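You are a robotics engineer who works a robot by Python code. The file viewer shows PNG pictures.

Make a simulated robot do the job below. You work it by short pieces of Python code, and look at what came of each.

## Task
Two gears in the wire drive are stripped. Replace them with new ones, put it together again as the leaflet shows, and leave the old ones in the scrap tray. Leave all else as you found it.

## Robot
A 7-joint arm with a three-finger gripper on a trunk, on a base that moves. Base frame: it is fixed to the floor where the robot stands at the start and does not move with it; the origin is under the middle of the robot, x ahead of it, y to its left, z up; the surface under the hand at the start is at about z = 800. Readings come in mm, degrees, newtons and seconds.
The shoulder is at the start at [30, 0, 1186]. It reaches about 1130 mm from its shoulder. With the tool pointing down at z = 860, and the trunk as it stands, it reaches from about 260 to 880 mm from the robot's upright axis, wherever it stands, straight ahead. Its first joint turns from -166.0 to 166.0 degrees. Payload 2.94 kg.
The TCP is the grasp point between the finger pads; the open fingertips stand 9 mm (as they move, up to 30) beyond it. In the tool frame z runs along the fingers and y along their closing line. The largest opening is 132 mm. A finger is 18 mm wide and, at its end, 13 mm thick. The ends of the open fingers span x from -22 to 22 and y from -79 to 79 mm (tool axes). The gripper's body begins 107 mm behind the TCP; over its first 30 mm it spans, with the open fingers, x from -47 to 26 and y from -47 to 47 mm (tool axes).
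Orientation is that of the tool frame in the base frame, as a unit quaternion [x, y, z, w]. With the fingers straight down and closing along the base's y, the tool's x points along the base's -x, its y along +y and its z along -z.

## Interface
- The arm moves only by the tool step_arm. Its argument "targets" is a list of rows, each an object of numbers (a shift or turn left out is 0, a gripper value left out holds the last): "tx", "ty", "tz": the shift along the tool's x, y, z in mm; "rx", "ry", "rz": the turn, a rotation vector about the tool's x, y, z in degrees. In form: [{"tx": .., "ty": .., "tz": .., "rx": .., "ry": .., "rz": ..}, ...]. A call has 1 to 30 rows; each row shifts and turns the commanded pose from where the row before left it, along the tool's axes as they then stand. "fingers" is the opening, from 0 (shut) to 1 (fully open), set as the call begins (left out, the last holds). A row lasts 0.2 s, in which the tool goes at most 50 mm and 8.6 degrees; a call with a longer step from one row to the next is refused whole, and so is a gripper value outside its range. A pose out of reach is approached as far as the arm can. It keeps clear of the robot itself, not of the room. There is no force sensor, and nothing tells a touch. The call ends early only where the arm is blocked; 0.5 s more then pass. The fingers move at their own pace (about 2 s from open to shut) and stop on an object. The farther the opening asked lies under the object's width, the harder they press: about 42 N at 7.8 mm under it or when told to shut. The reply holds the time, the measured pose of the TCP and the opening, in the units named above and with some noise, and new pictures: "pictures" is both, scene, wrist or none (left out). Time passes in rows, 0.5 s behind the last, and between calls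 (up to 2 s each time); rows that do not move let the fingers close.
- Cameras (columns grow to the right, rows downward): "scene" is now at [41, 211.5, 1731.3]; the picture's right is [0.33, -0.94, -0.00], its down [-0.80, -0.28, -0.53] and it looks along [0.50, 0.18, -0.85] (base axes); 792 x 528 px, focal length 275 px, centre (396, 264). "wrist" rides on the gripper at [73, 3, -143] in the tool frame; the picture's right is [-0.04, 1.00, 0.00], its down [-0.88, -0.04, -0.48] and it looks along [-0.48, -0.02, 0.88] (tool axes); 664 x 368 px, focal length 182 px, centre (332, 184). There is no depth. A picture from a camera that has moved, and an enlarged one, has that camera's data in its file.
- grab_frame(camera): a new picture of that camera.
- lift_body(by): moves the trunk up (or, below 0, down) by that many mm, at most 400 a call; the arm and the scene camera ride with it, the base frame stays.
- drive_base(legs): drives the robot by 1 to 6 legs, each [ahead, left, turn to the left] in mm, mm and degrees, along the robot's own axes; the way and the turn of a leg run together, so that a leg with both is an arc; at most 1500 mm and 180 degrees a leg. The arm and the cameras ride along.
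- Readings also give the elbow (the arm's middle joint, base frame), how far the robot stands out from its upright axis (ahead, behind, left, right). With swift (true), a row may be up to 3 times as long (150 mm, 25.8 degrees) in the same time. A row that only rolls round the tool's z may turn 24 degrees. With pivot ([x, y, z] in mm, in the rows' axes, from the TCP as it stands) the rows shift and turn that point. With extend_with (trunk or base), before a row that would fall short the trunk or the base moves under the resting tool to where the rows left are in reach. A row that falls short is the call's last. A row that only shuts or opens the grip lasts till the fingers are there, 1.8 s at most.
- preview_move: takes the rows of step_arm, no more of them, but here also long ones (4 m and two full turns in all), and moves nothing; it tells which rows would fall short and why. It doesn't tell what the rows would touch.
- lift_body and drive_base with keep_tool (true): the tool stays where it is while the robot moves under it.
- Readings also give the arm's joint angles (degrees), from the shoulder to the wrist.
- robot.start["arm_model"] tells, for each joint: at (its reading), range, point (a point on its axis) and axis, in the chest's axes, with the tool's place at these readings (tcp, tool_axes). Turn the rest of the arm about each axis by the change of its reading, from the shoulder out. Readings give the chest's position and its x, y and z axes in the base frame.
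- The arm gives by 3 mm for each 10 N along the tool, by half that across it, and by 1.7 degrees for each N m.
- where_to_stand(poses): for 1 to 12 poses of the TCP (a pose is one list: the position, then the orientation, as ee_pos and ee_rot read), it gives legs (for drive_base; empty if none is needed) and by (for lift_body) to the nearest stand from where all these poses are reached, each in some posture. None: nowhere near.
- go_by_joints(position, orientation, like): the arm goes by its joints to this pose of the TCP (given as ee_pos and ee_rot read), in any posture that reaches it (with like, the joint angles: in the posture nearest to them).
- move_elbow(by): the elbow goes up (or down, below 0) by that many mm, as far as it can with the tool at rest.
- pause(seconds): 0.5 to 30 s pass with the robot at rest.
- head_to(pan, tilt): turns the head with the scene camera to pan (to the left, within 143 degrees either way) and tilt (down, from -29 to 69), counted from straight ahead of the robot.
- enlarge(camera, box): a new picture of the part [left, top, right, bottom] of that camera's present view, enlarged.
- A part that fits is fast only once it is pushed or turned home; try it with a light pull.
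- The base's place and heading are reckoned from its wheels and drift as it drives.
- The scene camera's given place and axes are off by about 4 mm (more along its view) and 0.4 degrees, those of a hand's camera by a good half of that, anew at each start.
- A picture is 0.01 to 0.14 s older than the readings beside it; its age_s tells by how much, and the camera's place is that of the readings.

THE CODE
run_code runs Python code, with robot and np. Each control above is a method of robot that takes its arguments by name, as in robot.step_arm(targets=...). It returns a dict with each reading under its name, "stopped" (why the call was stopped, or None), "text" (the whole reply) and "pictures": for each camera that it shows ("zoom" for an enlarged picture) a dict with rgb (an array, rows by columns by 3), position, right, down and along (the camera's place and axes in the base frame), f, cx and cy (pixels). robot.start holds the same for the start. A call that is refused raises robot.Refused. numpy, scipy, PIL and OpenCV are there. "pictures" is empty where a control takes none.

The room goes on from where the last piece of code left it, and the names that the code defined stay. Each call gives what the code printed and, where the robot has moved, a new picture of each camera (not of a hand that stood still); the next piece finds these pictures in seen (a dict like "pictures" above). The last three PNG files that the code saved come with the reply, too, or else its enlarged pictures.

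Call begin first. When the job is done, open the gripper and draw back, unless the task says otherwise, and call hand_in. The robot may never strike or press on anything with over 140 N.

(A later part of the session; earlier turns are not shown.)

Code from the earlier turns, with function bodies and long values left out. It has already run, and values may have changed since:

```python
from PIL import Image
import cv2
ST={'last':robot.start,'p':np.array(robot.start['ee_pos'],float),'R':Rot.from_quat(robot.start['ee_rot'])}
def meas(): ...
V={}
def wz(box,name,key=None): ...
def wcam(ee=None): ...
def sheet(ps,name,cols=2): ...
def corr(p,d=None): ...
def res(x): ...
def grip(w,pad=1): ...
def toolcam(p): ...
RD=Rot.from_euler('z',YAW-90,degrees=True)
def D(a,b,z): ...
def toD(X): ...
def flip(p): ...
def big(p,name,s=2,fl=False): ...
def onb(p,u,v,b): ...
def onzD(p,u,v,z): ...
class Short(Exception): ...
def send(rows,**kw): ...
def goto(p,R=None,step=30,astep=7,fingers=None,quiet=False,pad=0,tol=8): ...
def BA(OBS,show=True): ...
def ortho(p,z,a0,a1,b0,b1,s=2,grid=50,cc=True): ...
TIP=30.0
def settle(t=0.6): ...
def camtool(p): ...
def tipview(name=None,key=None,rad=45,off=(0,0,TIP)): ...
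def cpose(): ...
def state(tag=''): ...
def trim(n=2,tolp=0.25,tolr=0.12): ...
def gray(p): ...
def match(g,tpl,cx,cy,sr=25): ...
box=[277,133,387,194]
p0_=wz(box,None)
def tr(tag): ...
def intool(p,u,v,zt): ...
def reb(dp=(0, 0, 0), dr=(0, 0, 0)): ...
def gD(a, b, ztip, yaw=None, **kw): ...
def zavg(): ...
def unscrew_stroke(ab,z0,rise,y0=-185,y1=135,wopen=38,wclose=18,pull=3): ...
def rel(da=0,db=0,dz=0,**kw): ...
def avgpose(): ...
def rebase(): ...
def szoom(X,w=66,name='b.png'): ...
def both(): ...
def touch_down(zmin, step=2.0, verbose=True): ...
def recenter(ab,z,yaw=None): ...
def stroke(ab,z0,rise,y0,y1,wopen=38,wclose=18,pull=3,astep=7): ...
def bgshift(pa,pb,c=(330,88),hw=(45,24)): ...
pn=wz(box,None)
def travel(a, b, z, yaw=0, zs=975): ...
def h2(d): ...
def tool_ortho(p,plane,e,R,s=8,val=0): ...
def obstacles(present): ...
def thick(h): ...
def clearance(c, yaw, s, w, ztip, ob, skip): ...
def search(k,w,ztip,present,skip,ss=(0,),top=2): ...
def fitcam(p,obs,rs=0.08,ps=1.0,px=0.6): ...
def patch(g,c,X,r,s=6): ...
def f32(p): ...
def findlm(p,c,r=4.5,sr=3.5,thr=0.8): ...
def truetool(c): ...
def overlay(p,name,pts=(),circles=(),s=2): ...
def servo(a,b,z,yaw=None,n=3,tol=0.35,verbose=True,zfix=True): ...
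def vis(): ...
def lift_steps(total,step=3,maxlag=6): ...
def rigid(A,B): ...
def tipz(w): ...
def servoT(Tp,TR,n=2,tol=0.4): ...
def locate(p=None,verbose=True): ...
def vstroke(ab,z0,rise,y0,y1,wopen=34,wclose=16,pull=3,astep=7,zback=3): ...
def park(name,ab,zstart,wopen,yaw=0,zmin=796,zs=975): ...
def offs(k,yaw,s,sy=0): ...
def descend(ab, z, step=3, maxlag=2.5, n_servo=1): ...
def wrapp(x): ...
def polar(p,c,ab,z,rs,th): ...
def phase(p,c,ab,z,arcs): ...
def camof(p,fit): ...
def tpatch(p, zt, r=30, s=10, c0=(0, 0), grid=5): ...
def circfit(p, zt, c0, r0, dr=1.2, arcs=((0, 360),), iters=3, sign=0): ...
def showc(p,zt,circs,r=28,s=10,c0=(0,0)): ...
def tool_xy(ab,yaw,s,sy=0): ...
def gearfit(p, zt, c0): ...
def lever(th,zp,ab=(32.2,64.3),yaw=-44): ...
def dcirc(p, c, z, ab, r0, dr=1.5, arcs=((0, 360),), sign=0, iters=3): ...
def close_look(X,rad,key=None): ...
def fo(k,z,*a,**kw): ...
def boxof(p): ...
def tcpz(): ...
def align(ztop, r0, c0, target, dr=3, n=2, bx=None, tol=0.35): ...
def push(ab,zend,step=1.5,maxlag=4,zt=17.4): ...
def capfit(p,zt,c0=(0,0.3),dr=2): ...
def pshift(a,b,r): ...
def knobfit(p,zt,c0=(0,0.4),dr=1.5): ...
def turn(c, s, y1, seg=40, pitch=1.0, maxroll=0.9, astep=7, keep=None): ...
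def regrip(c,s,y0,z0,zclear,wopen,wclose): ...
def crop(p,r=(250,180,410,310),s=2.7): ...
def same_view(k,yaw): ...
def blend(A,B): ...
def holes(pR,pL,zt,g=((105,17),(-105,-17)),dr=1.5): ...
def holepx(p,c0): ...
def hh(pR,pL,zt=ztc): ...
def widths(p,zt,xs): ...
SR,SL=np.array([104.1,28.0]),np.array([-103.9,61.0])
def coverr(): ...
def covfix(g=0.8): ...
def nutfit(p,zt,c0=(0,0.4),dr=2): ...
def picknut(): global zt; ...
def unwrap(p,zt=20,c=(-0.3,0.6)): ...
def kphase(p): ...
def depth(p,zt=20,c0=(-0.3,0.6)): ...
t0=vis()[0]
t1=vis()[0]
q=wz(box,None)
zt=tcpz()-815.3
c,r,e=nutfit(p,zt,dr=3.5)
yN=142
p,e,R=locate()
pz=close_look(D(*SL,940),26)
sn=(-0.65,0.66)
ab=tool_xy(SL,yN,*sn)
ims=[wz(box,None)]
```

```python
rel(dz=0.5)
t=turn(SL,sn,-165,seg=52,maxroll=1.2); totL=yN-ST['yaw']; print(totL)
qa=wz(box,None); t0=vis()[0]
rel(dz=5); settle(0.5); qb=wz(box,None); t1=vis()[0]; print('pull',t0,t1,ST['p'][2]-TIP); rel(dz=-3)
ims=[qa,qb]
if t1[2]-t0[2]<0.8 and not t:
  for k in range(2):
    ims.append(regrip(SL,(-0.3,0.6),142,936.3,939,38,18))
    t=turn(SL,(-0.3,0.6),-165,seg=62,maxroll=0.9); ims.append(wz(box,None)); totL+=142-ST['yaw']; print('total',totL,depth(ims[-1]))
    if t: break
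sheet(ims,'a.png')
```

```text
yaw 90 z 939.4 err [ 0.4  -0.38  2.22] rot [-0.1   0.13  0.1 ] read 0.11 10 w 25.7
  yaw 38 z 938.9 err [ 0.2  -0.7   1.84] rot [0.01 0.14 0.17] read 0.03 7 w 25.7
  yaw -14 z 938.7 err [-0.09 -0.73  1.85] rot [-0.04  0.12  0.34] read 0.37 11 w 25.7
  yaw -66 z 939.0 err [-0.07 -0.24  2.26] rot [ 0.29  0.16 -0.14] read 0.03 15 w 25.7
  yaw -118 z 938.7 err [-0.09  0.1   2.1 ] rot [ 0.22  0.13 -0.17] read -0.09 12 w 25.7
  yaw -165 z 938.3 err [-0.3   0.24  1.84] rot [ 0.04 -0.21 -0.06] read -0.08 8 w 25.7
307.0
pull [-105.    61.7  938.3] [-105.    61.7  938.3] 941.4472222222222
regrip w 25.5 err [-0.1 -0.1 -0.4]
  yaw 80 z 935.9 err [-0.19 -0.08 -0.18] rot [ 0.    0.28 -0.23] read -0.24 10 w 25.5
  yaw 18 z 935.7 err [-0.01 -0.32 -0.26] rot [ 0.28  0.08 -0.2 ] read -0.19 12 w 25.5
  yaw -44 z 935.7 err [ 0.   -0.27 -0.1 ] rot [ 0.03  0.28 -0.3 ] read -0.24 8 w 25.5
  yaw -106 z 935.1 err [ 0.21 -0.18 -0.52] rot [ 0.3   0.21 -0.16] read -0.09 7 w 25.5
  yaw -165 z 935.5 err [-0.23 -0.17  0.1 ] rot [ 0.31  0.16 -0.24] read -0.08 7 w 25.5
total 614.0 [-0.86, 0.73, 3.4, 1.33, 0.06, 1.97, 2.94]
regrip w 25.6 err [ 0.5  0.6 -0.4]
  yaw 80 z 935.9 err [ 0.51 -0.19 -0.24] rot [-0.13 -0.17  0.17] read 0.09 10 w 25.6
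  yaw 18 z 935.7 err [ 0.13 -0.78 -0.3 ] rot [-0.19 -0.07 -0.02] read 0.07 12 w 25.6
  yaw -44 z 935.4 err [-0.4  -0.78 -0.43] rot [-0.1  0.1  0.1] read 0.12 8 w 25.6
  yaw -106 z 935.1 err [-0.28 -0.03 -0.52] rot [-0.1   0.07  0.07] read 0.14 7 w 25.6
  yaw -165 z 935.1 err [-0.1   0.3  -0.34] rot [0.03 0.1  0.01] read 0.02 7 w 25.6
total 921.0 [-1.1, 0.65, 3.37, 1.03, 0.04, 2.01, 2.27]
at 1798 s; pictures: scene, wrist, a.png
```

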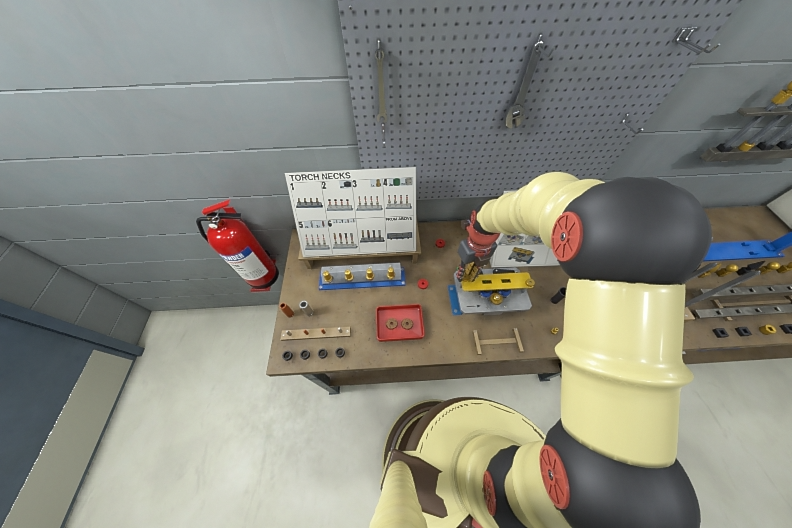

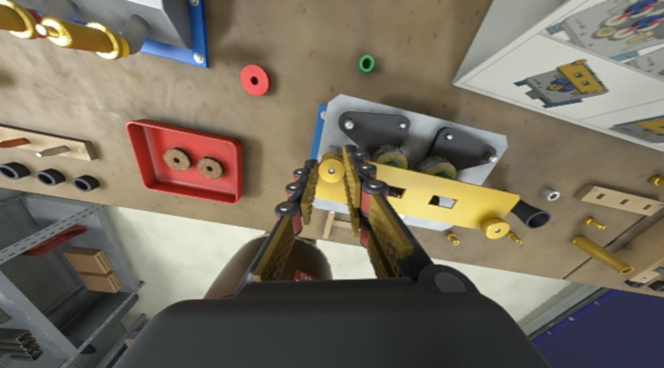

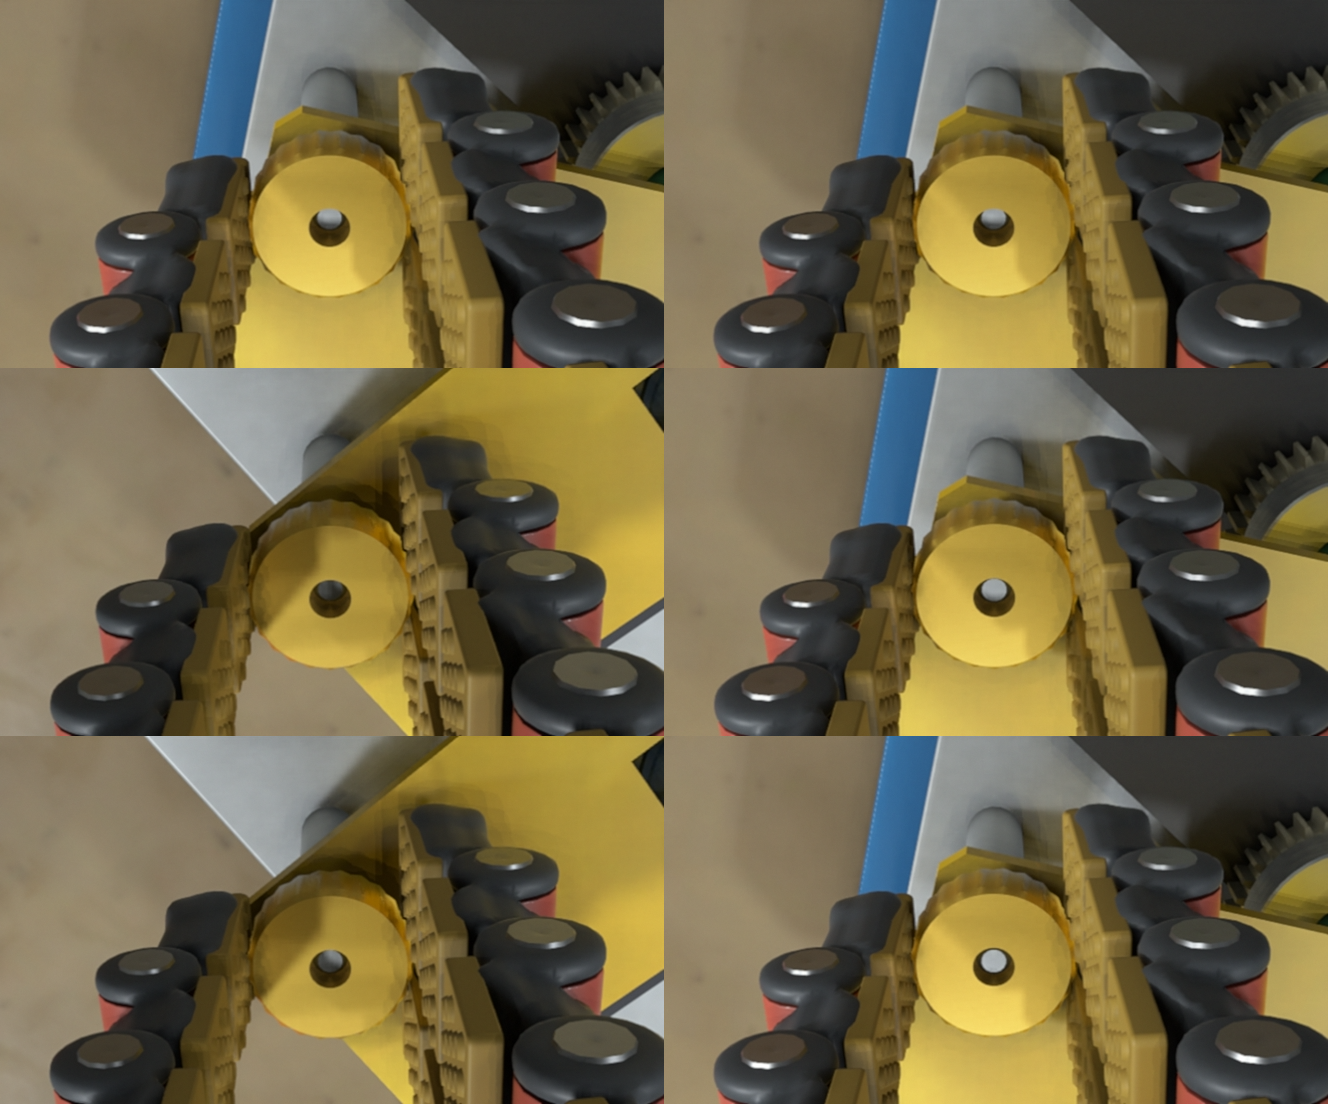

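```python
kL=[regrip(SL,(-0.2,0.6),60,936.0,939,38,17)]
t=turn(SL,(-0.2,0.6),-65,seg=42,maxroll=0.9); kL.append(wz(box,None)); print('   ',totL+60-ST['yaw'],depth(kL[-1]),kphase(kL[-1]))
for i in range(8):
    t=turn(SL,(-0.2,0.6),ST['yaw']-10,seg=10,maxroll=1.1,keep=kL); print('   ',totL+60-ST['yaw'],depth(kL[-1]),kphase(kL[-1]))
    if t: break
U=[unwrap(p) for p in kL]
im=np.vstack([np.vstack([u,np.zeros((4,u.shape[1]),'uint8')]) for u in U]); Image.fromarray(cv2.resize(im,None,fx=2,fy=1.3)).save('a.png')
```

```text
regrip w 25.5 err [-0.4  0.1 -0.2]
  yaw 18 z 935.8 err [ 0.08  0.02 -0.08] rot [-0.05  0.08  0.3 ] read 0.18 13 w 25.5
  yaw -24 z 935.3 err [ 0.35  0.01 -0.47] rot [-0.11  0.1   0.26] read 0.28 12 w 25.5
  yaw -65 z 935.8 err [ 0.55 -0.13  0.11] rot [-0.1   0.3   0.43] read 0.63 14 w 25.5
    1046.0 [0.15, 0.9, 3.36, 0.9, 0.03, 1.99, 2.01] (-4.6, 3081)
  yaw -75 z 935.6 err [ 0.5  -0.18 -0.07] rot [-0.08  0.18  0.28] read 0.41 13 w 25.5
    1056.0 [0.15, 0.89, 3.36, 0.88, 0.03, 2.0, 1.98] (-6.9, 3202)
  yaw -85 z 935.7 err [ 0.52 -0.21  0.06] rot [-0.06  0.04  0.1 ] read 0.10 9 w 25.5
    1066.0 [0.12, 0.88, 3.35, 0.88, 0.04, 2.01, 1.97] (-4.5, 2667)
  yaw -95 z 935.7 err [ 0.66 -0.46  0.12] rot [-0.01  0.13  0.18] read 0.15 8 w 25.5
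    1076.0 [0.13, 0.87, 3.35, 0.88, 0.04, 2.01, 1.97] (-7.4, 1130)
  yaw -105 z 935.2 err [ 0.58 -0.37 -0.31] rot [0.01 0.08 0.32] read 0.36 7 w 25.5
    1086.0 [0.14, 0.88, 3.35, 0.87, 0.03, 2.01, 1.95] (-5.1, 2698)
  yaw -115 z 935.6 err [ 0.37 -0.55  0.07] rot [0.16 0.09 0.25] read 0.39 11 w 25.5
    1096.0 [0.16, 0.89, 3.35, 0.86, 0.02, 2.02, 1.92] (-6.8, 1960)
  yaw -125 z 935.4 err [ 0.42 -0.48 -0.04] rot [0.06 0.03 0.32] read 0.24 13 w 25.5
    1106.0 [0.15, 0.87, 3.34, 0.85, 0.03, 2.02, 1.91] (-5.9, 3812)
  yaw -135 z 935.4 err [ 0.29 -0.47 -0.02] rot [-0.01 -0.03  0.41] read 0.41 9 w 25.5
    1116.0 [0.15, 0.88, 3.34, 0.85, 0.03, 2.02, 1.9] (-6.5, 3067)
  yaw -145 z 935.7 err [ 0.29 -0.44  0.24] rot [-0.27 -0.06  0.3 ] read 0.26 9 w 25.5
    1126.0 [0.07, 0.87, 3.33, 0.84, 0.04, 2.02, 1.88] (-6.9, 3458)
at 1829 s; pictures: scene, wrist, a.png
```

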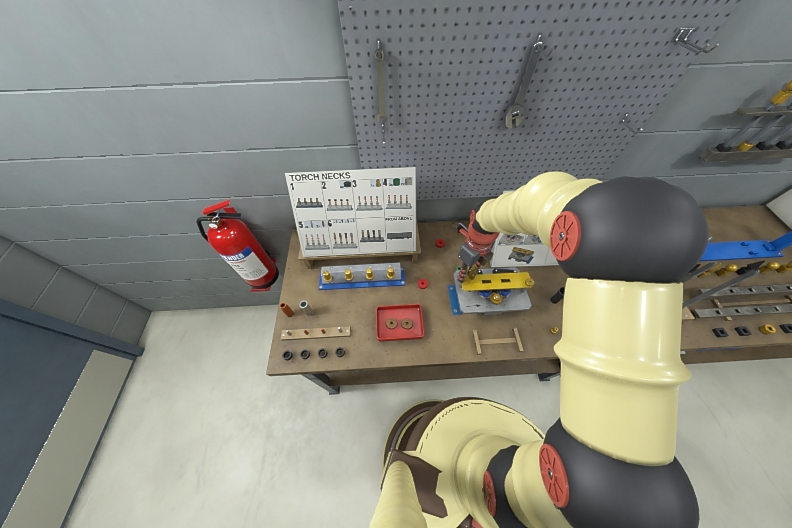

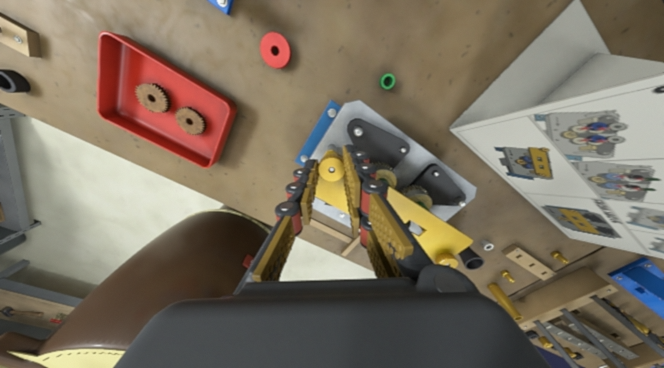

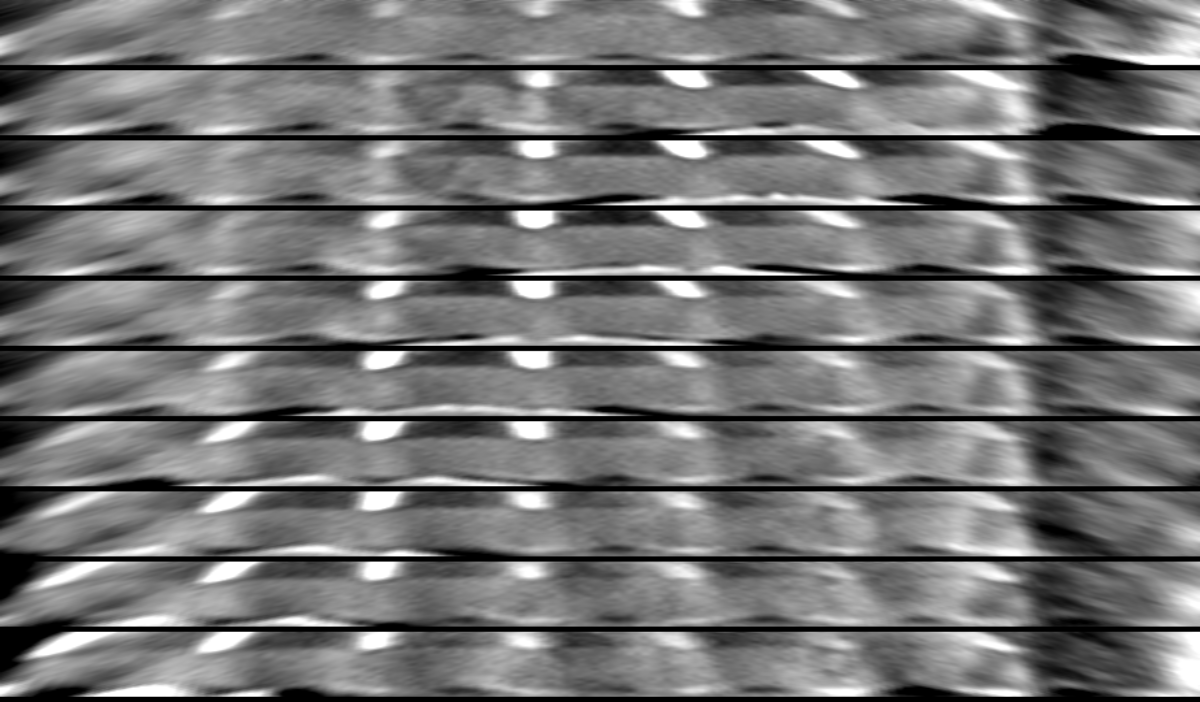

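```python
kL2=[]
for i in range(4):
    t=turn(SL,(-0.2,0.6),ST['yaw']-5,seg=5,maxroll=1.1,keep=kL2); print('   ',totL+60-ST['yaw'],depth(kL2[-1]),kphase(kL2[-1]))
    if t: break
totL+=60-ST['yaw']
kL2.append(regrip(SL,(-0.2,0.6),-40,936.0,939,38,17)); print('   ',totL,depth(kL2[-1]),kphase(kL2[-1]))
for i in range(7):
    t=turn(SL,(-0.2,0.6),ST['yaw']-5,seg=5,maxroll=1.1,keep=kL2); print('   ',totL-40-ST['yaw'],depth(kL2[-1]),kphase(kL2[-1]))
    if t: break
U=[unwrap(p) for p in kL2]
im=np.vstack([np.vstack([u,np.zeros((4,u.shape[1]),'uint8')]) for u in U]); Image.fromarray(cv2.resize(im,None,fx=2,fy=1.3)).save('a.png')
```

```text
yaw -150 z 935.1 err [ 0.16 -0.36 -0.35] rot [ 0.03 -0.23  0.25] read 0.24 8 w 25.5
    1131.0 [-0.1, 0.91, 3.34, 0.84, 0.03, 2.02, 1.88] (7.3, 2664)
  yaw -155 z 935.6 err [ 0.07 -0.19  0.19] rot [-0.15 -0.09  0.33] read 0.37 8 w 25.5
    1136.0 [-0.21, 0.88, 3.34, 0.84, 0.02, 2.02, 1.88] (5.7, 3237)
  yaw -160 z 935.3 err [-0.05 -0.22 -0.07] rot [-0.32 -0.16  0.39] read 0.39 7 w 25.5
    1141.0 [-0.21, 0.86, 3.34, 0.85, 0.02, 2.02, 1.89] (5.9, 3619)
  yaw -165 z 935.6 err [ 0.11 -0.1   0.18] rot [-0.11 -0.01  0.32] read 0.28 6 w 25.5
    1146.0 [-0.21, 0.81, 3.34, 0.84, 0.03, 2.02, 1.87] (3.5, 4496)
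regrip w 25.5 err [ 0.5  0.3 -0.8]
    1146.0 [0.35, 0.69, 3.35, 0.85, 0.03, 1.99, 1.9] (-6.6, 3650)
  yaw -45 z 935.3 err [ 0.41  0.06 -0.73] rot [ 0.39 -0.08 -0.02] read 0.06 8 w 25.5
    1151.0 [0.21, 0.84, 3.34, 0.84, 0.03, 1.99, 1.87] (4.9, 3523)
  yaw -50 z 935.6 err [ 0.35 -0.17 -0.38] rot [ 0.47 -0.08  0.07] read 0.14 10 w 25.5
    1156.0 [0.06, 0.91, 3.33, 0.84, 0.02, 1.99, 1.87] (1.8, 3720)
  yaw -55 z 935.6 err [ 0.29 -0.28 -0.31] rot [ 0.5  -0.21  0.1 ] read 0.16 12 w 25.5
    1161.0 [-0.16, 0.93, 3.35, 0.86, 0.02, 1.98, 1.92] (-2.9, 3686)
  yaw -60 z 935.3 err [ 0.11 -0.43 -0.68] rot [0.5  0.11 0.17] read 0.23 13 w 25.5
    1166.0 [-0.27, 0.91, 3.35, 0.83, 0.02, 1.99, 1.85] (7.1, 3152)
  yaw -65 z 935.6 err [-0.22 -0.41 -0.38] rot [0.6  0.04 0.18] read 0.16 14 w 25.5
    1171.0 [-0.6, 0.77, 3.35, 0.84, 0.02, 1.99, 1.85] (2.5, 3154)
  yaw -70 z 935.6 err [-0.33 -0.05 -0.31] rot [0.37 0.03 0.17] read 0.33 14 w 25.5
    1176.0 [-0.68, 0.58, 3.35, 0.84, 0.03, 1.99, 1.87] (-2.0, 2492)
  yaw -75 z 935.5 err [-0.49  0.01 -0.38] rot [0.38 0.04 0.15] read 0.15 13 w 25.5
    1181.0 [-0.69, 0.46, 3.35, 0.85, 0.03, 2.0, 1.87] (-3.3, 1138)
at 1851 s; pictures: scene, wrist, a.png
```

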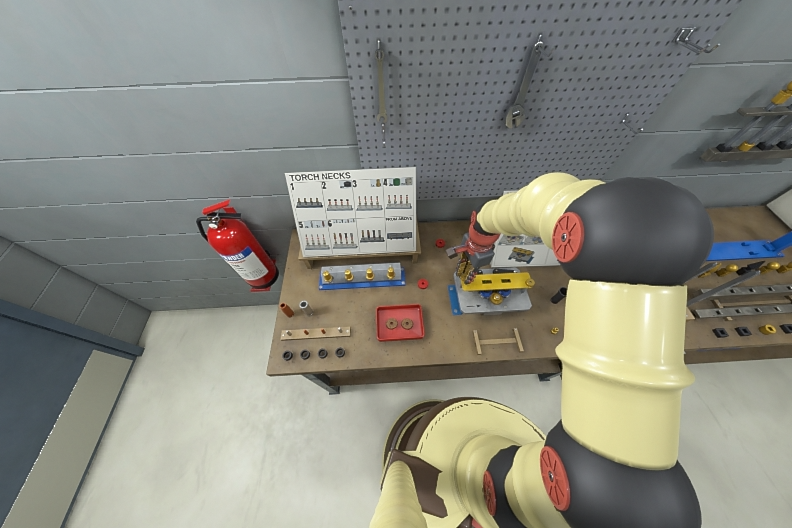

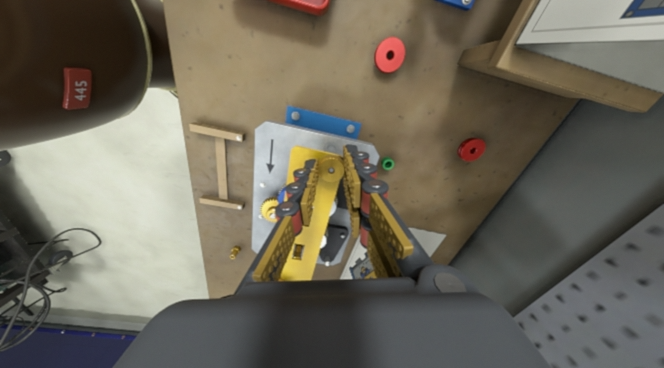

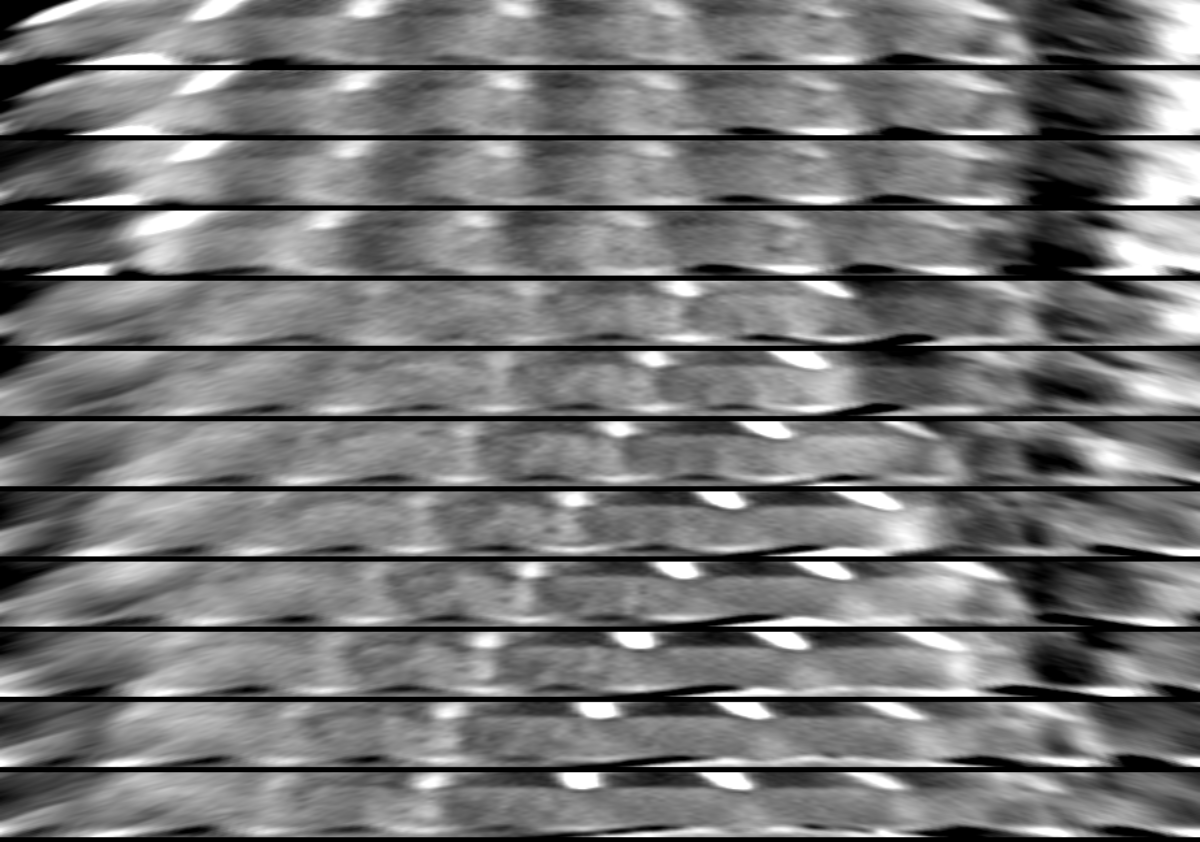

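```python
import glob,os
fs=sorted(glob.glob('*.png')); print(len(fs),fs[:30])
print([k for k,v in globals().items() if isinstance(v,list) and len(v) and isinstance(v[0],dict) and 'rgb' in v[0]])
L=[(k,v) for k,v in globals().items() if isinstance(v,dict) and 'rgb' in v and 'ee' in v]
for k,v in L: print(k,toD(v['ee'][0]),boxof(v))
```

```text
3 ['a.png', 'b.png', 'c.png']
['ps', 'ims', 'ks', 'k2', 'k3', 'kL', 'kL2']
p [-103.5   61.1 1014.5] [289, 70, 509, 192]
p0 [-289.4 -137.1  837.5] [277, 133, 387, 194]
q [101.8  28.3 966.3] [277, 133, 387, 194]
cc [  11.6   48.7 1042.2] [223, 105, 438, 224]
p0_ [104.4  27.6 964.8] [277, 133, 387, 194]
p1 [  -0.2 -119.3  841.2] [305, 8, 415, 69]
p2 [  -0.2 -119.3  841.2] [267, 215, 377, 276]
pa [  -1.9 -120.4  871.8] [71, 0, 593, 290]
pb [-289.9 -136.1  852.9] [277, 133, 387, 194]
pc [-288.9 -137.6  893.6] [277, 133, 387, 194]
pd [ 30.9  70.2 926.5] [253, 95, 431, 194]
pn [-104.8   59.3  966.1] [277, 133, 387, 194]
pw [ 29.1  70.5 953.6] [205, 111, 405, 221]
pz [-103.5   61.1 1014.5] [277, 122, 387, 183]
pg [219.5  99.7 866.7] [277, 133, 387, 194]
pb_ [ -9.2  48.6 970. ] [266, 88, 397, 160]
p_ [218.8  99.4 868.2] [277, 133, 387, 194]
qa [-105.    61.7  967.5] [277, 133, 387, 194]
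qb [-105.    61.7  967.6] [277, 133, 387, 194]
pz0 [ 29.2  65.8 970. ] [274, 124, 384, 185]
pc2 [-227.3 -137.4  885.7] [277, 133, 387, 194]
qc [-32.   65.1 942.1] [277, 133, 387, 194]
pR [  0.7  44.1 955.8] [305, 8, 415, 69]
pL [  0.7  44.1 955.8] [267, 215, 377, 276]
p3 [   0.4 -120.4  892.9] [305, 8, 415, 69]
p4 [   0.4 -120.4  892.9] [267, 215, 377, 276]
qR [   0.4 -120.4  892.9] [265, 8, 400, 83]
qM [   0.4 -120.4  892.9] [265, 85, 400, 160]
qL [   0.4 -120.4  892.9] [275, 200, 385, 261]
at 1851 s; pictures: none, as the robot has not moved
```

```python
now=wz(box,None)
for nm,p in [('R first',p0_),('L first',pn),('R now',q),('L now',now)]:
    zt=20; c,r,e=circfit(p,zt,(0,0.5),12.5,dr=3,arcs=((100,260),)); print(nm,depth(p,zt,c),depth(p,18.5,c))
sheet([p0_,pn,q,now],'a.png')
```

```text
R first [0.02, 1.14, 3.36, 0.85, 0.03, 2.0, 1.89] [0.69, 1.16, 3.33, 0.84, 0.03, 1.98, 1.89]
L first [0.03, 0.64, 3.36, 0.94, 0.48, 1.87, 2.1] [0.7, 0.67, 3.33, 0.93, 0.48, 1.85, 2.09]
R now [-1.31, 0.32, 3.31, 0.82, 0.04, 2.02, 1.81] [-0.62, 0.35, 3.28, 0.81, 0.04, 2.0, 1.8]
L now [-0.69, 0.47, 3.35, 0.85, 0.03, 2.0, 1.87] [-0.02, 0.5, 3.32, 0.84, 0.03, 1.98, 1.87]
at 1851 s; pictures: a.png
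```

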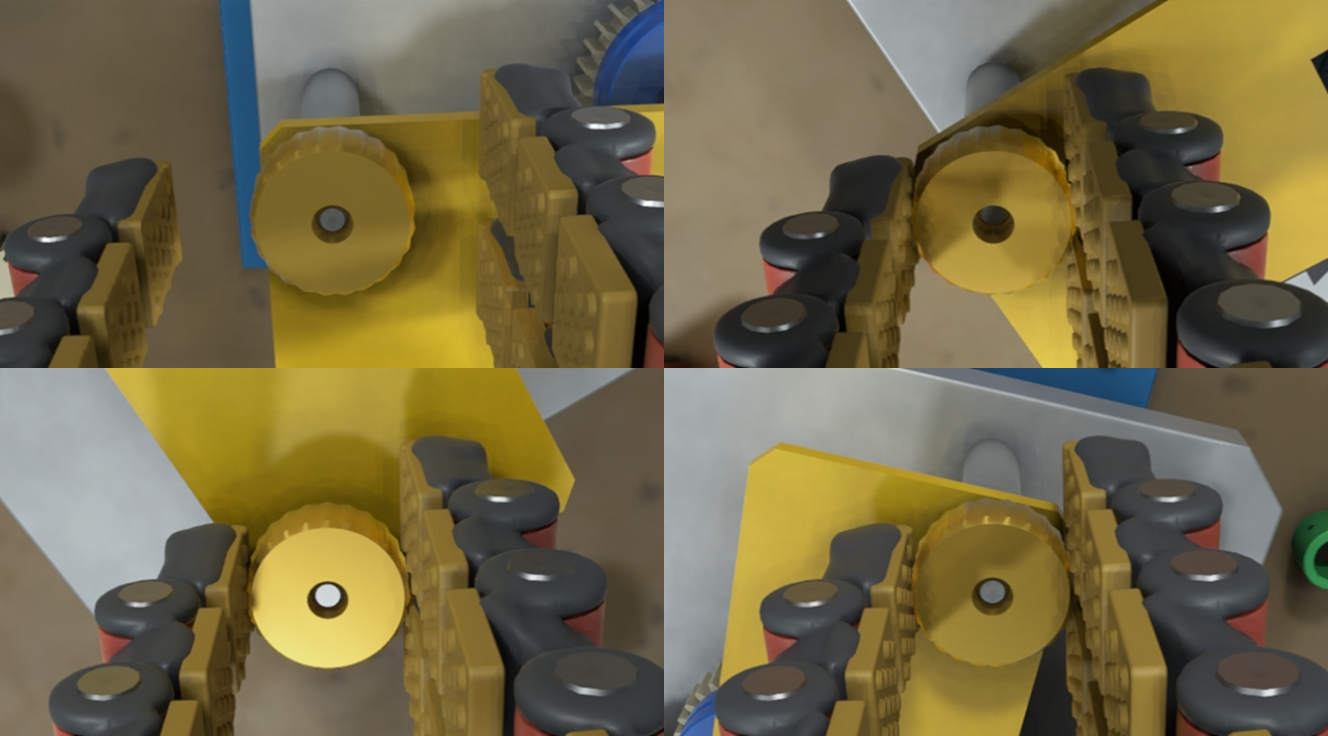

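```python
t0=vis()[0]; rel(dz=3.5); settle(0.5); t1=vis()[0]; q2=wz(box,None); print('pull',t0,t1,ST['p'][2]-TIP,depth(q2,c0=(-0.7,0.4))); rel(dz=-3.7)
grip(40); rebase(); rel(dz=30,step=8); gD(*SL,1000,quiet=True); grip(132)
gD(4,-17.4,1010.8,0,quiet=True,astep=8.5); rebase(); settle()
ims=[]
for k,y in [('c0',0)]:
    e,R=V[k]['ee']; print((RD.inv()*R).as_euler('zyx',degrees=True))
pa=wz([182,75,482,241],None); pb=wz(boxof(V['c0']),None)
sheet([pa,pb,V['c0']],'a.png')
print(robot.start.keys(), robot.start['pictures'].keys())
```

```text
pull [-104.4   60.4  935.5] [-104.4   60.5  935.6] 939.4027777777767 [-0.68, 0.45, 3.35, 0.85, 0.02, 2.0, 1.89]
[  91.1    0.2 -179.8]
dict_keys(['stopped', 'text', 'clock', 'ee_pos', 'ee_rot', 'width', 'joint angles', 'elbow', 'trunk travel left (down, up)', 'robot x, y, heading', 'stands out', 'chest position', 'chest axes', 'head pan, tilt', 'pictures', 'arm_model']) dict_keys(['scene', 'wrist'])
at 1860 s; pictures: scene, wrist, a.png
```

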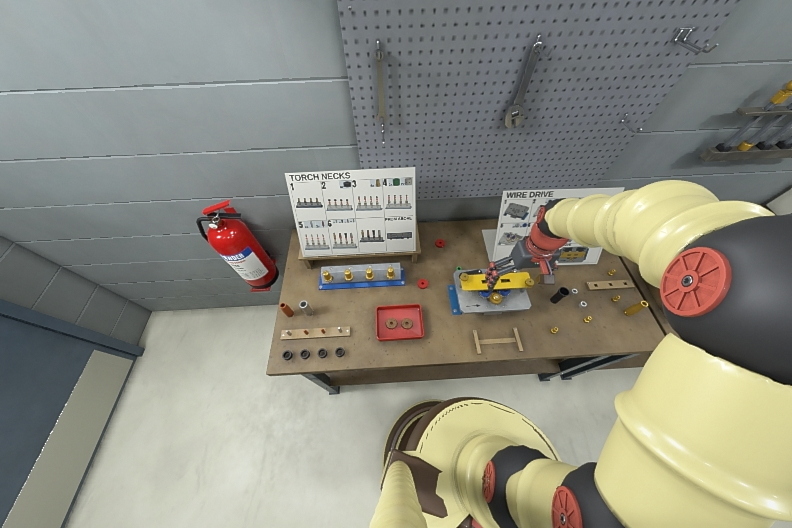

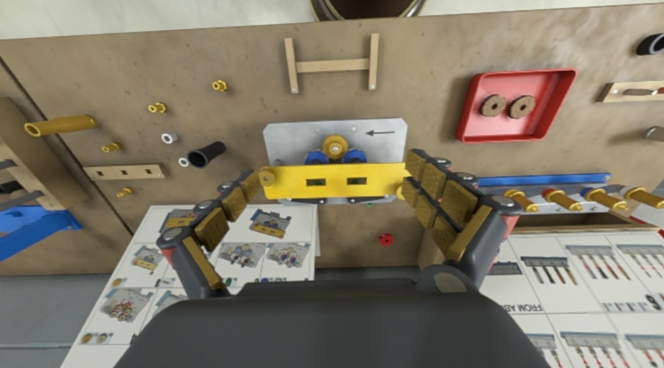

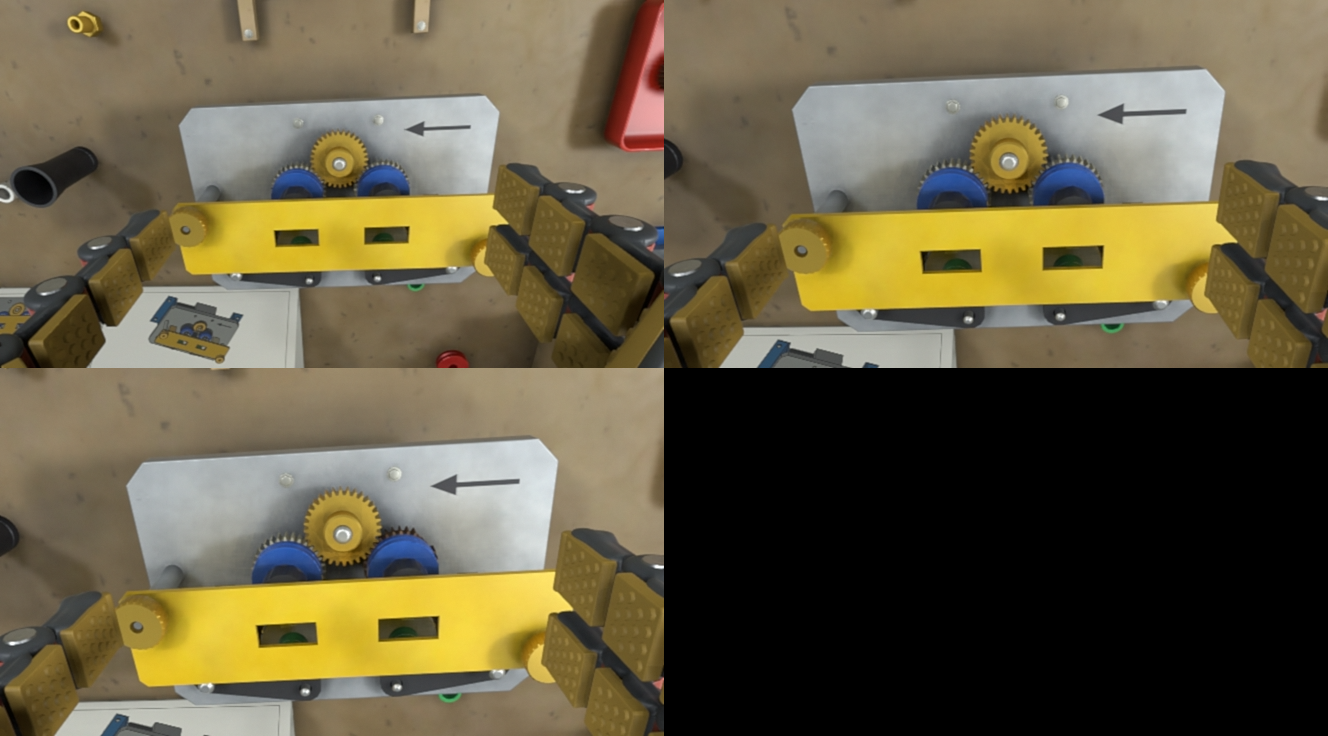

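```python
print(robot.start['ee_pos'],robot.start['ee_rot'],toD(np.array(robot.start['ee_pos'])))
gD(60,-120,1080,0,quiet=True); gD(260,-200,1090,0,quiet=True); settle(1.0); print(ST['last']['text'])
s0=robot.start['pictures']['scene']; s1=robot.grab_frame(camera='scene')['pictures']['scene']
def cr(s): return cv2.resize(np.asarray(s['rgb']).astype('uint8')[160:385,260:690],None,fx=3,fy=3,interpolation=cv2.INTER_CUBIC)
sheet([cr(s0),cr(s1)],'a.png',1)
szoom(D(0,45,900),55,'b.png'); szoom(D(-320,-30,805),36,'c.png')
```

```text
[421.4, -277.9, 1119.3] [0.0, 1.0, 0.0, -0.001] [ 251.7 -213.9 1119.3]
clock: 1865.6
ee_pos: [435.2, -280.1, 1118.1]
ee_rot: [-0.201, 0.98, 0.001, -0.001]
width: 131.6
joint angles: [34.8, -1.6, 27.5, 99.7, 0.0, 54.4, -58.0]
elbow: [136.5, -74.3, 1597.0]
trunk travel left (down, up): [-254.0, 286.0]
robot x, y, heading: [1.5, -0.5, 0.1]
stands out: [501.0, 270.0, 296.0, 363.0]
chest position: [4.5, -2.3, 1189.0]
chest axes: [[1.0, 0.0, -0.0031], [0.0, 1.0, 0.0008], [0.0031, -0.0008, 1.0]]
head pan, tilt: [19.3, 57.9]
at 1866 s; pictures: scene, wrist, a.png, b.png, c.png
```

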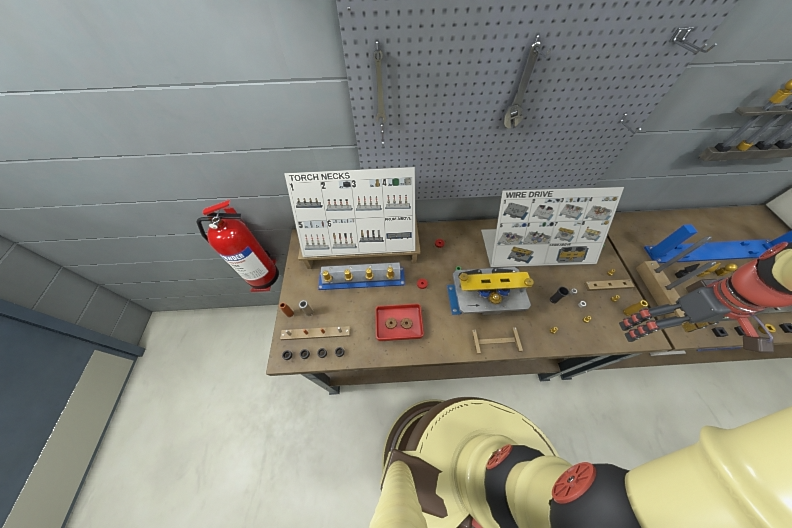

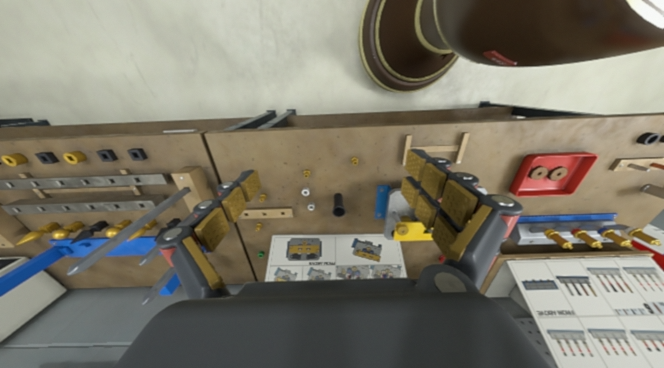

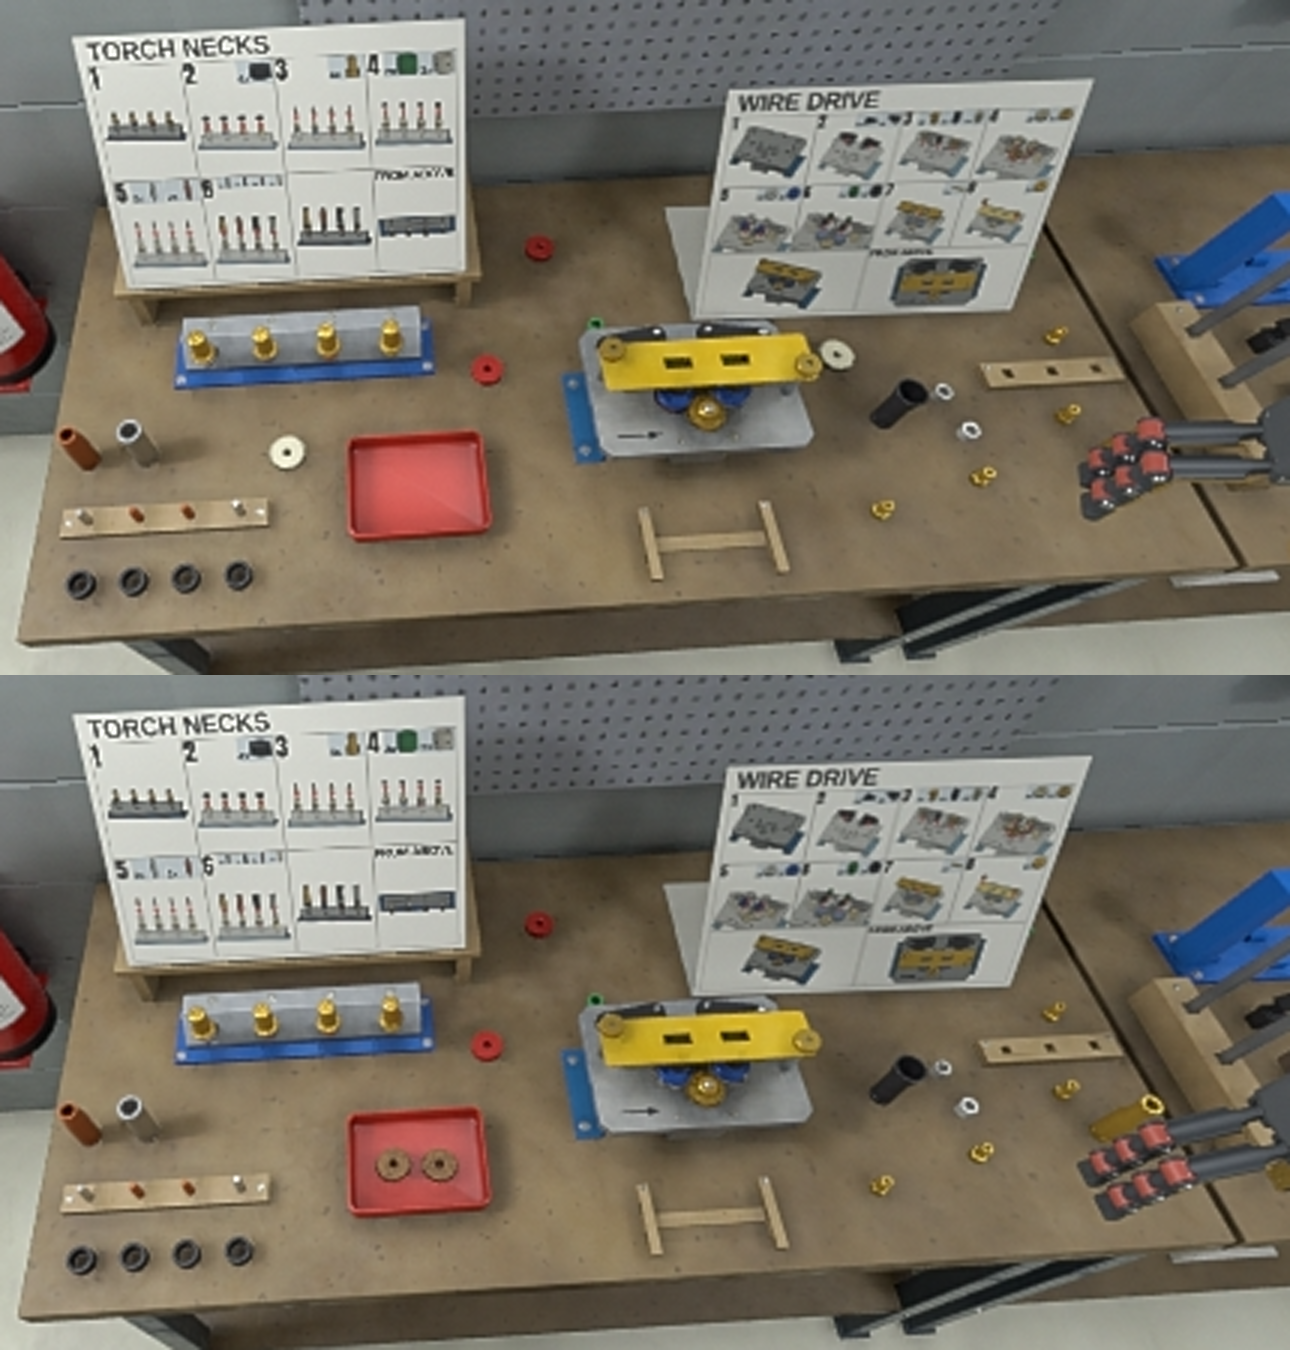

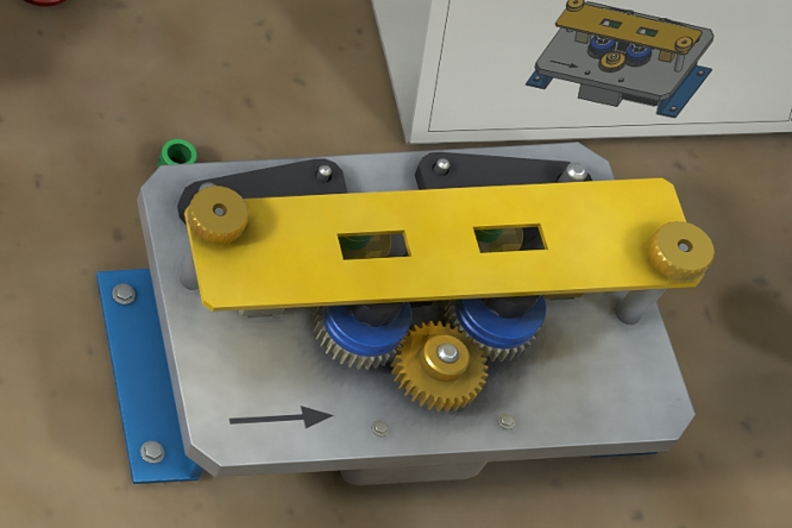

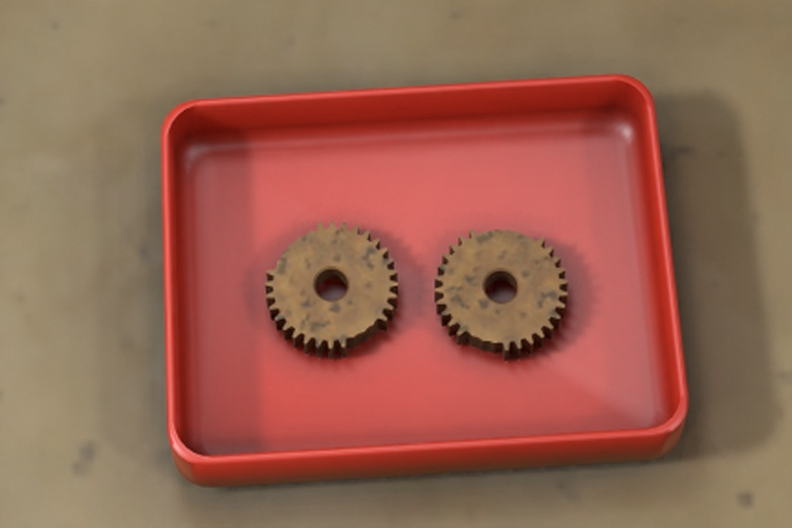

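Request:
hand_in()

```text
Handed in.
```

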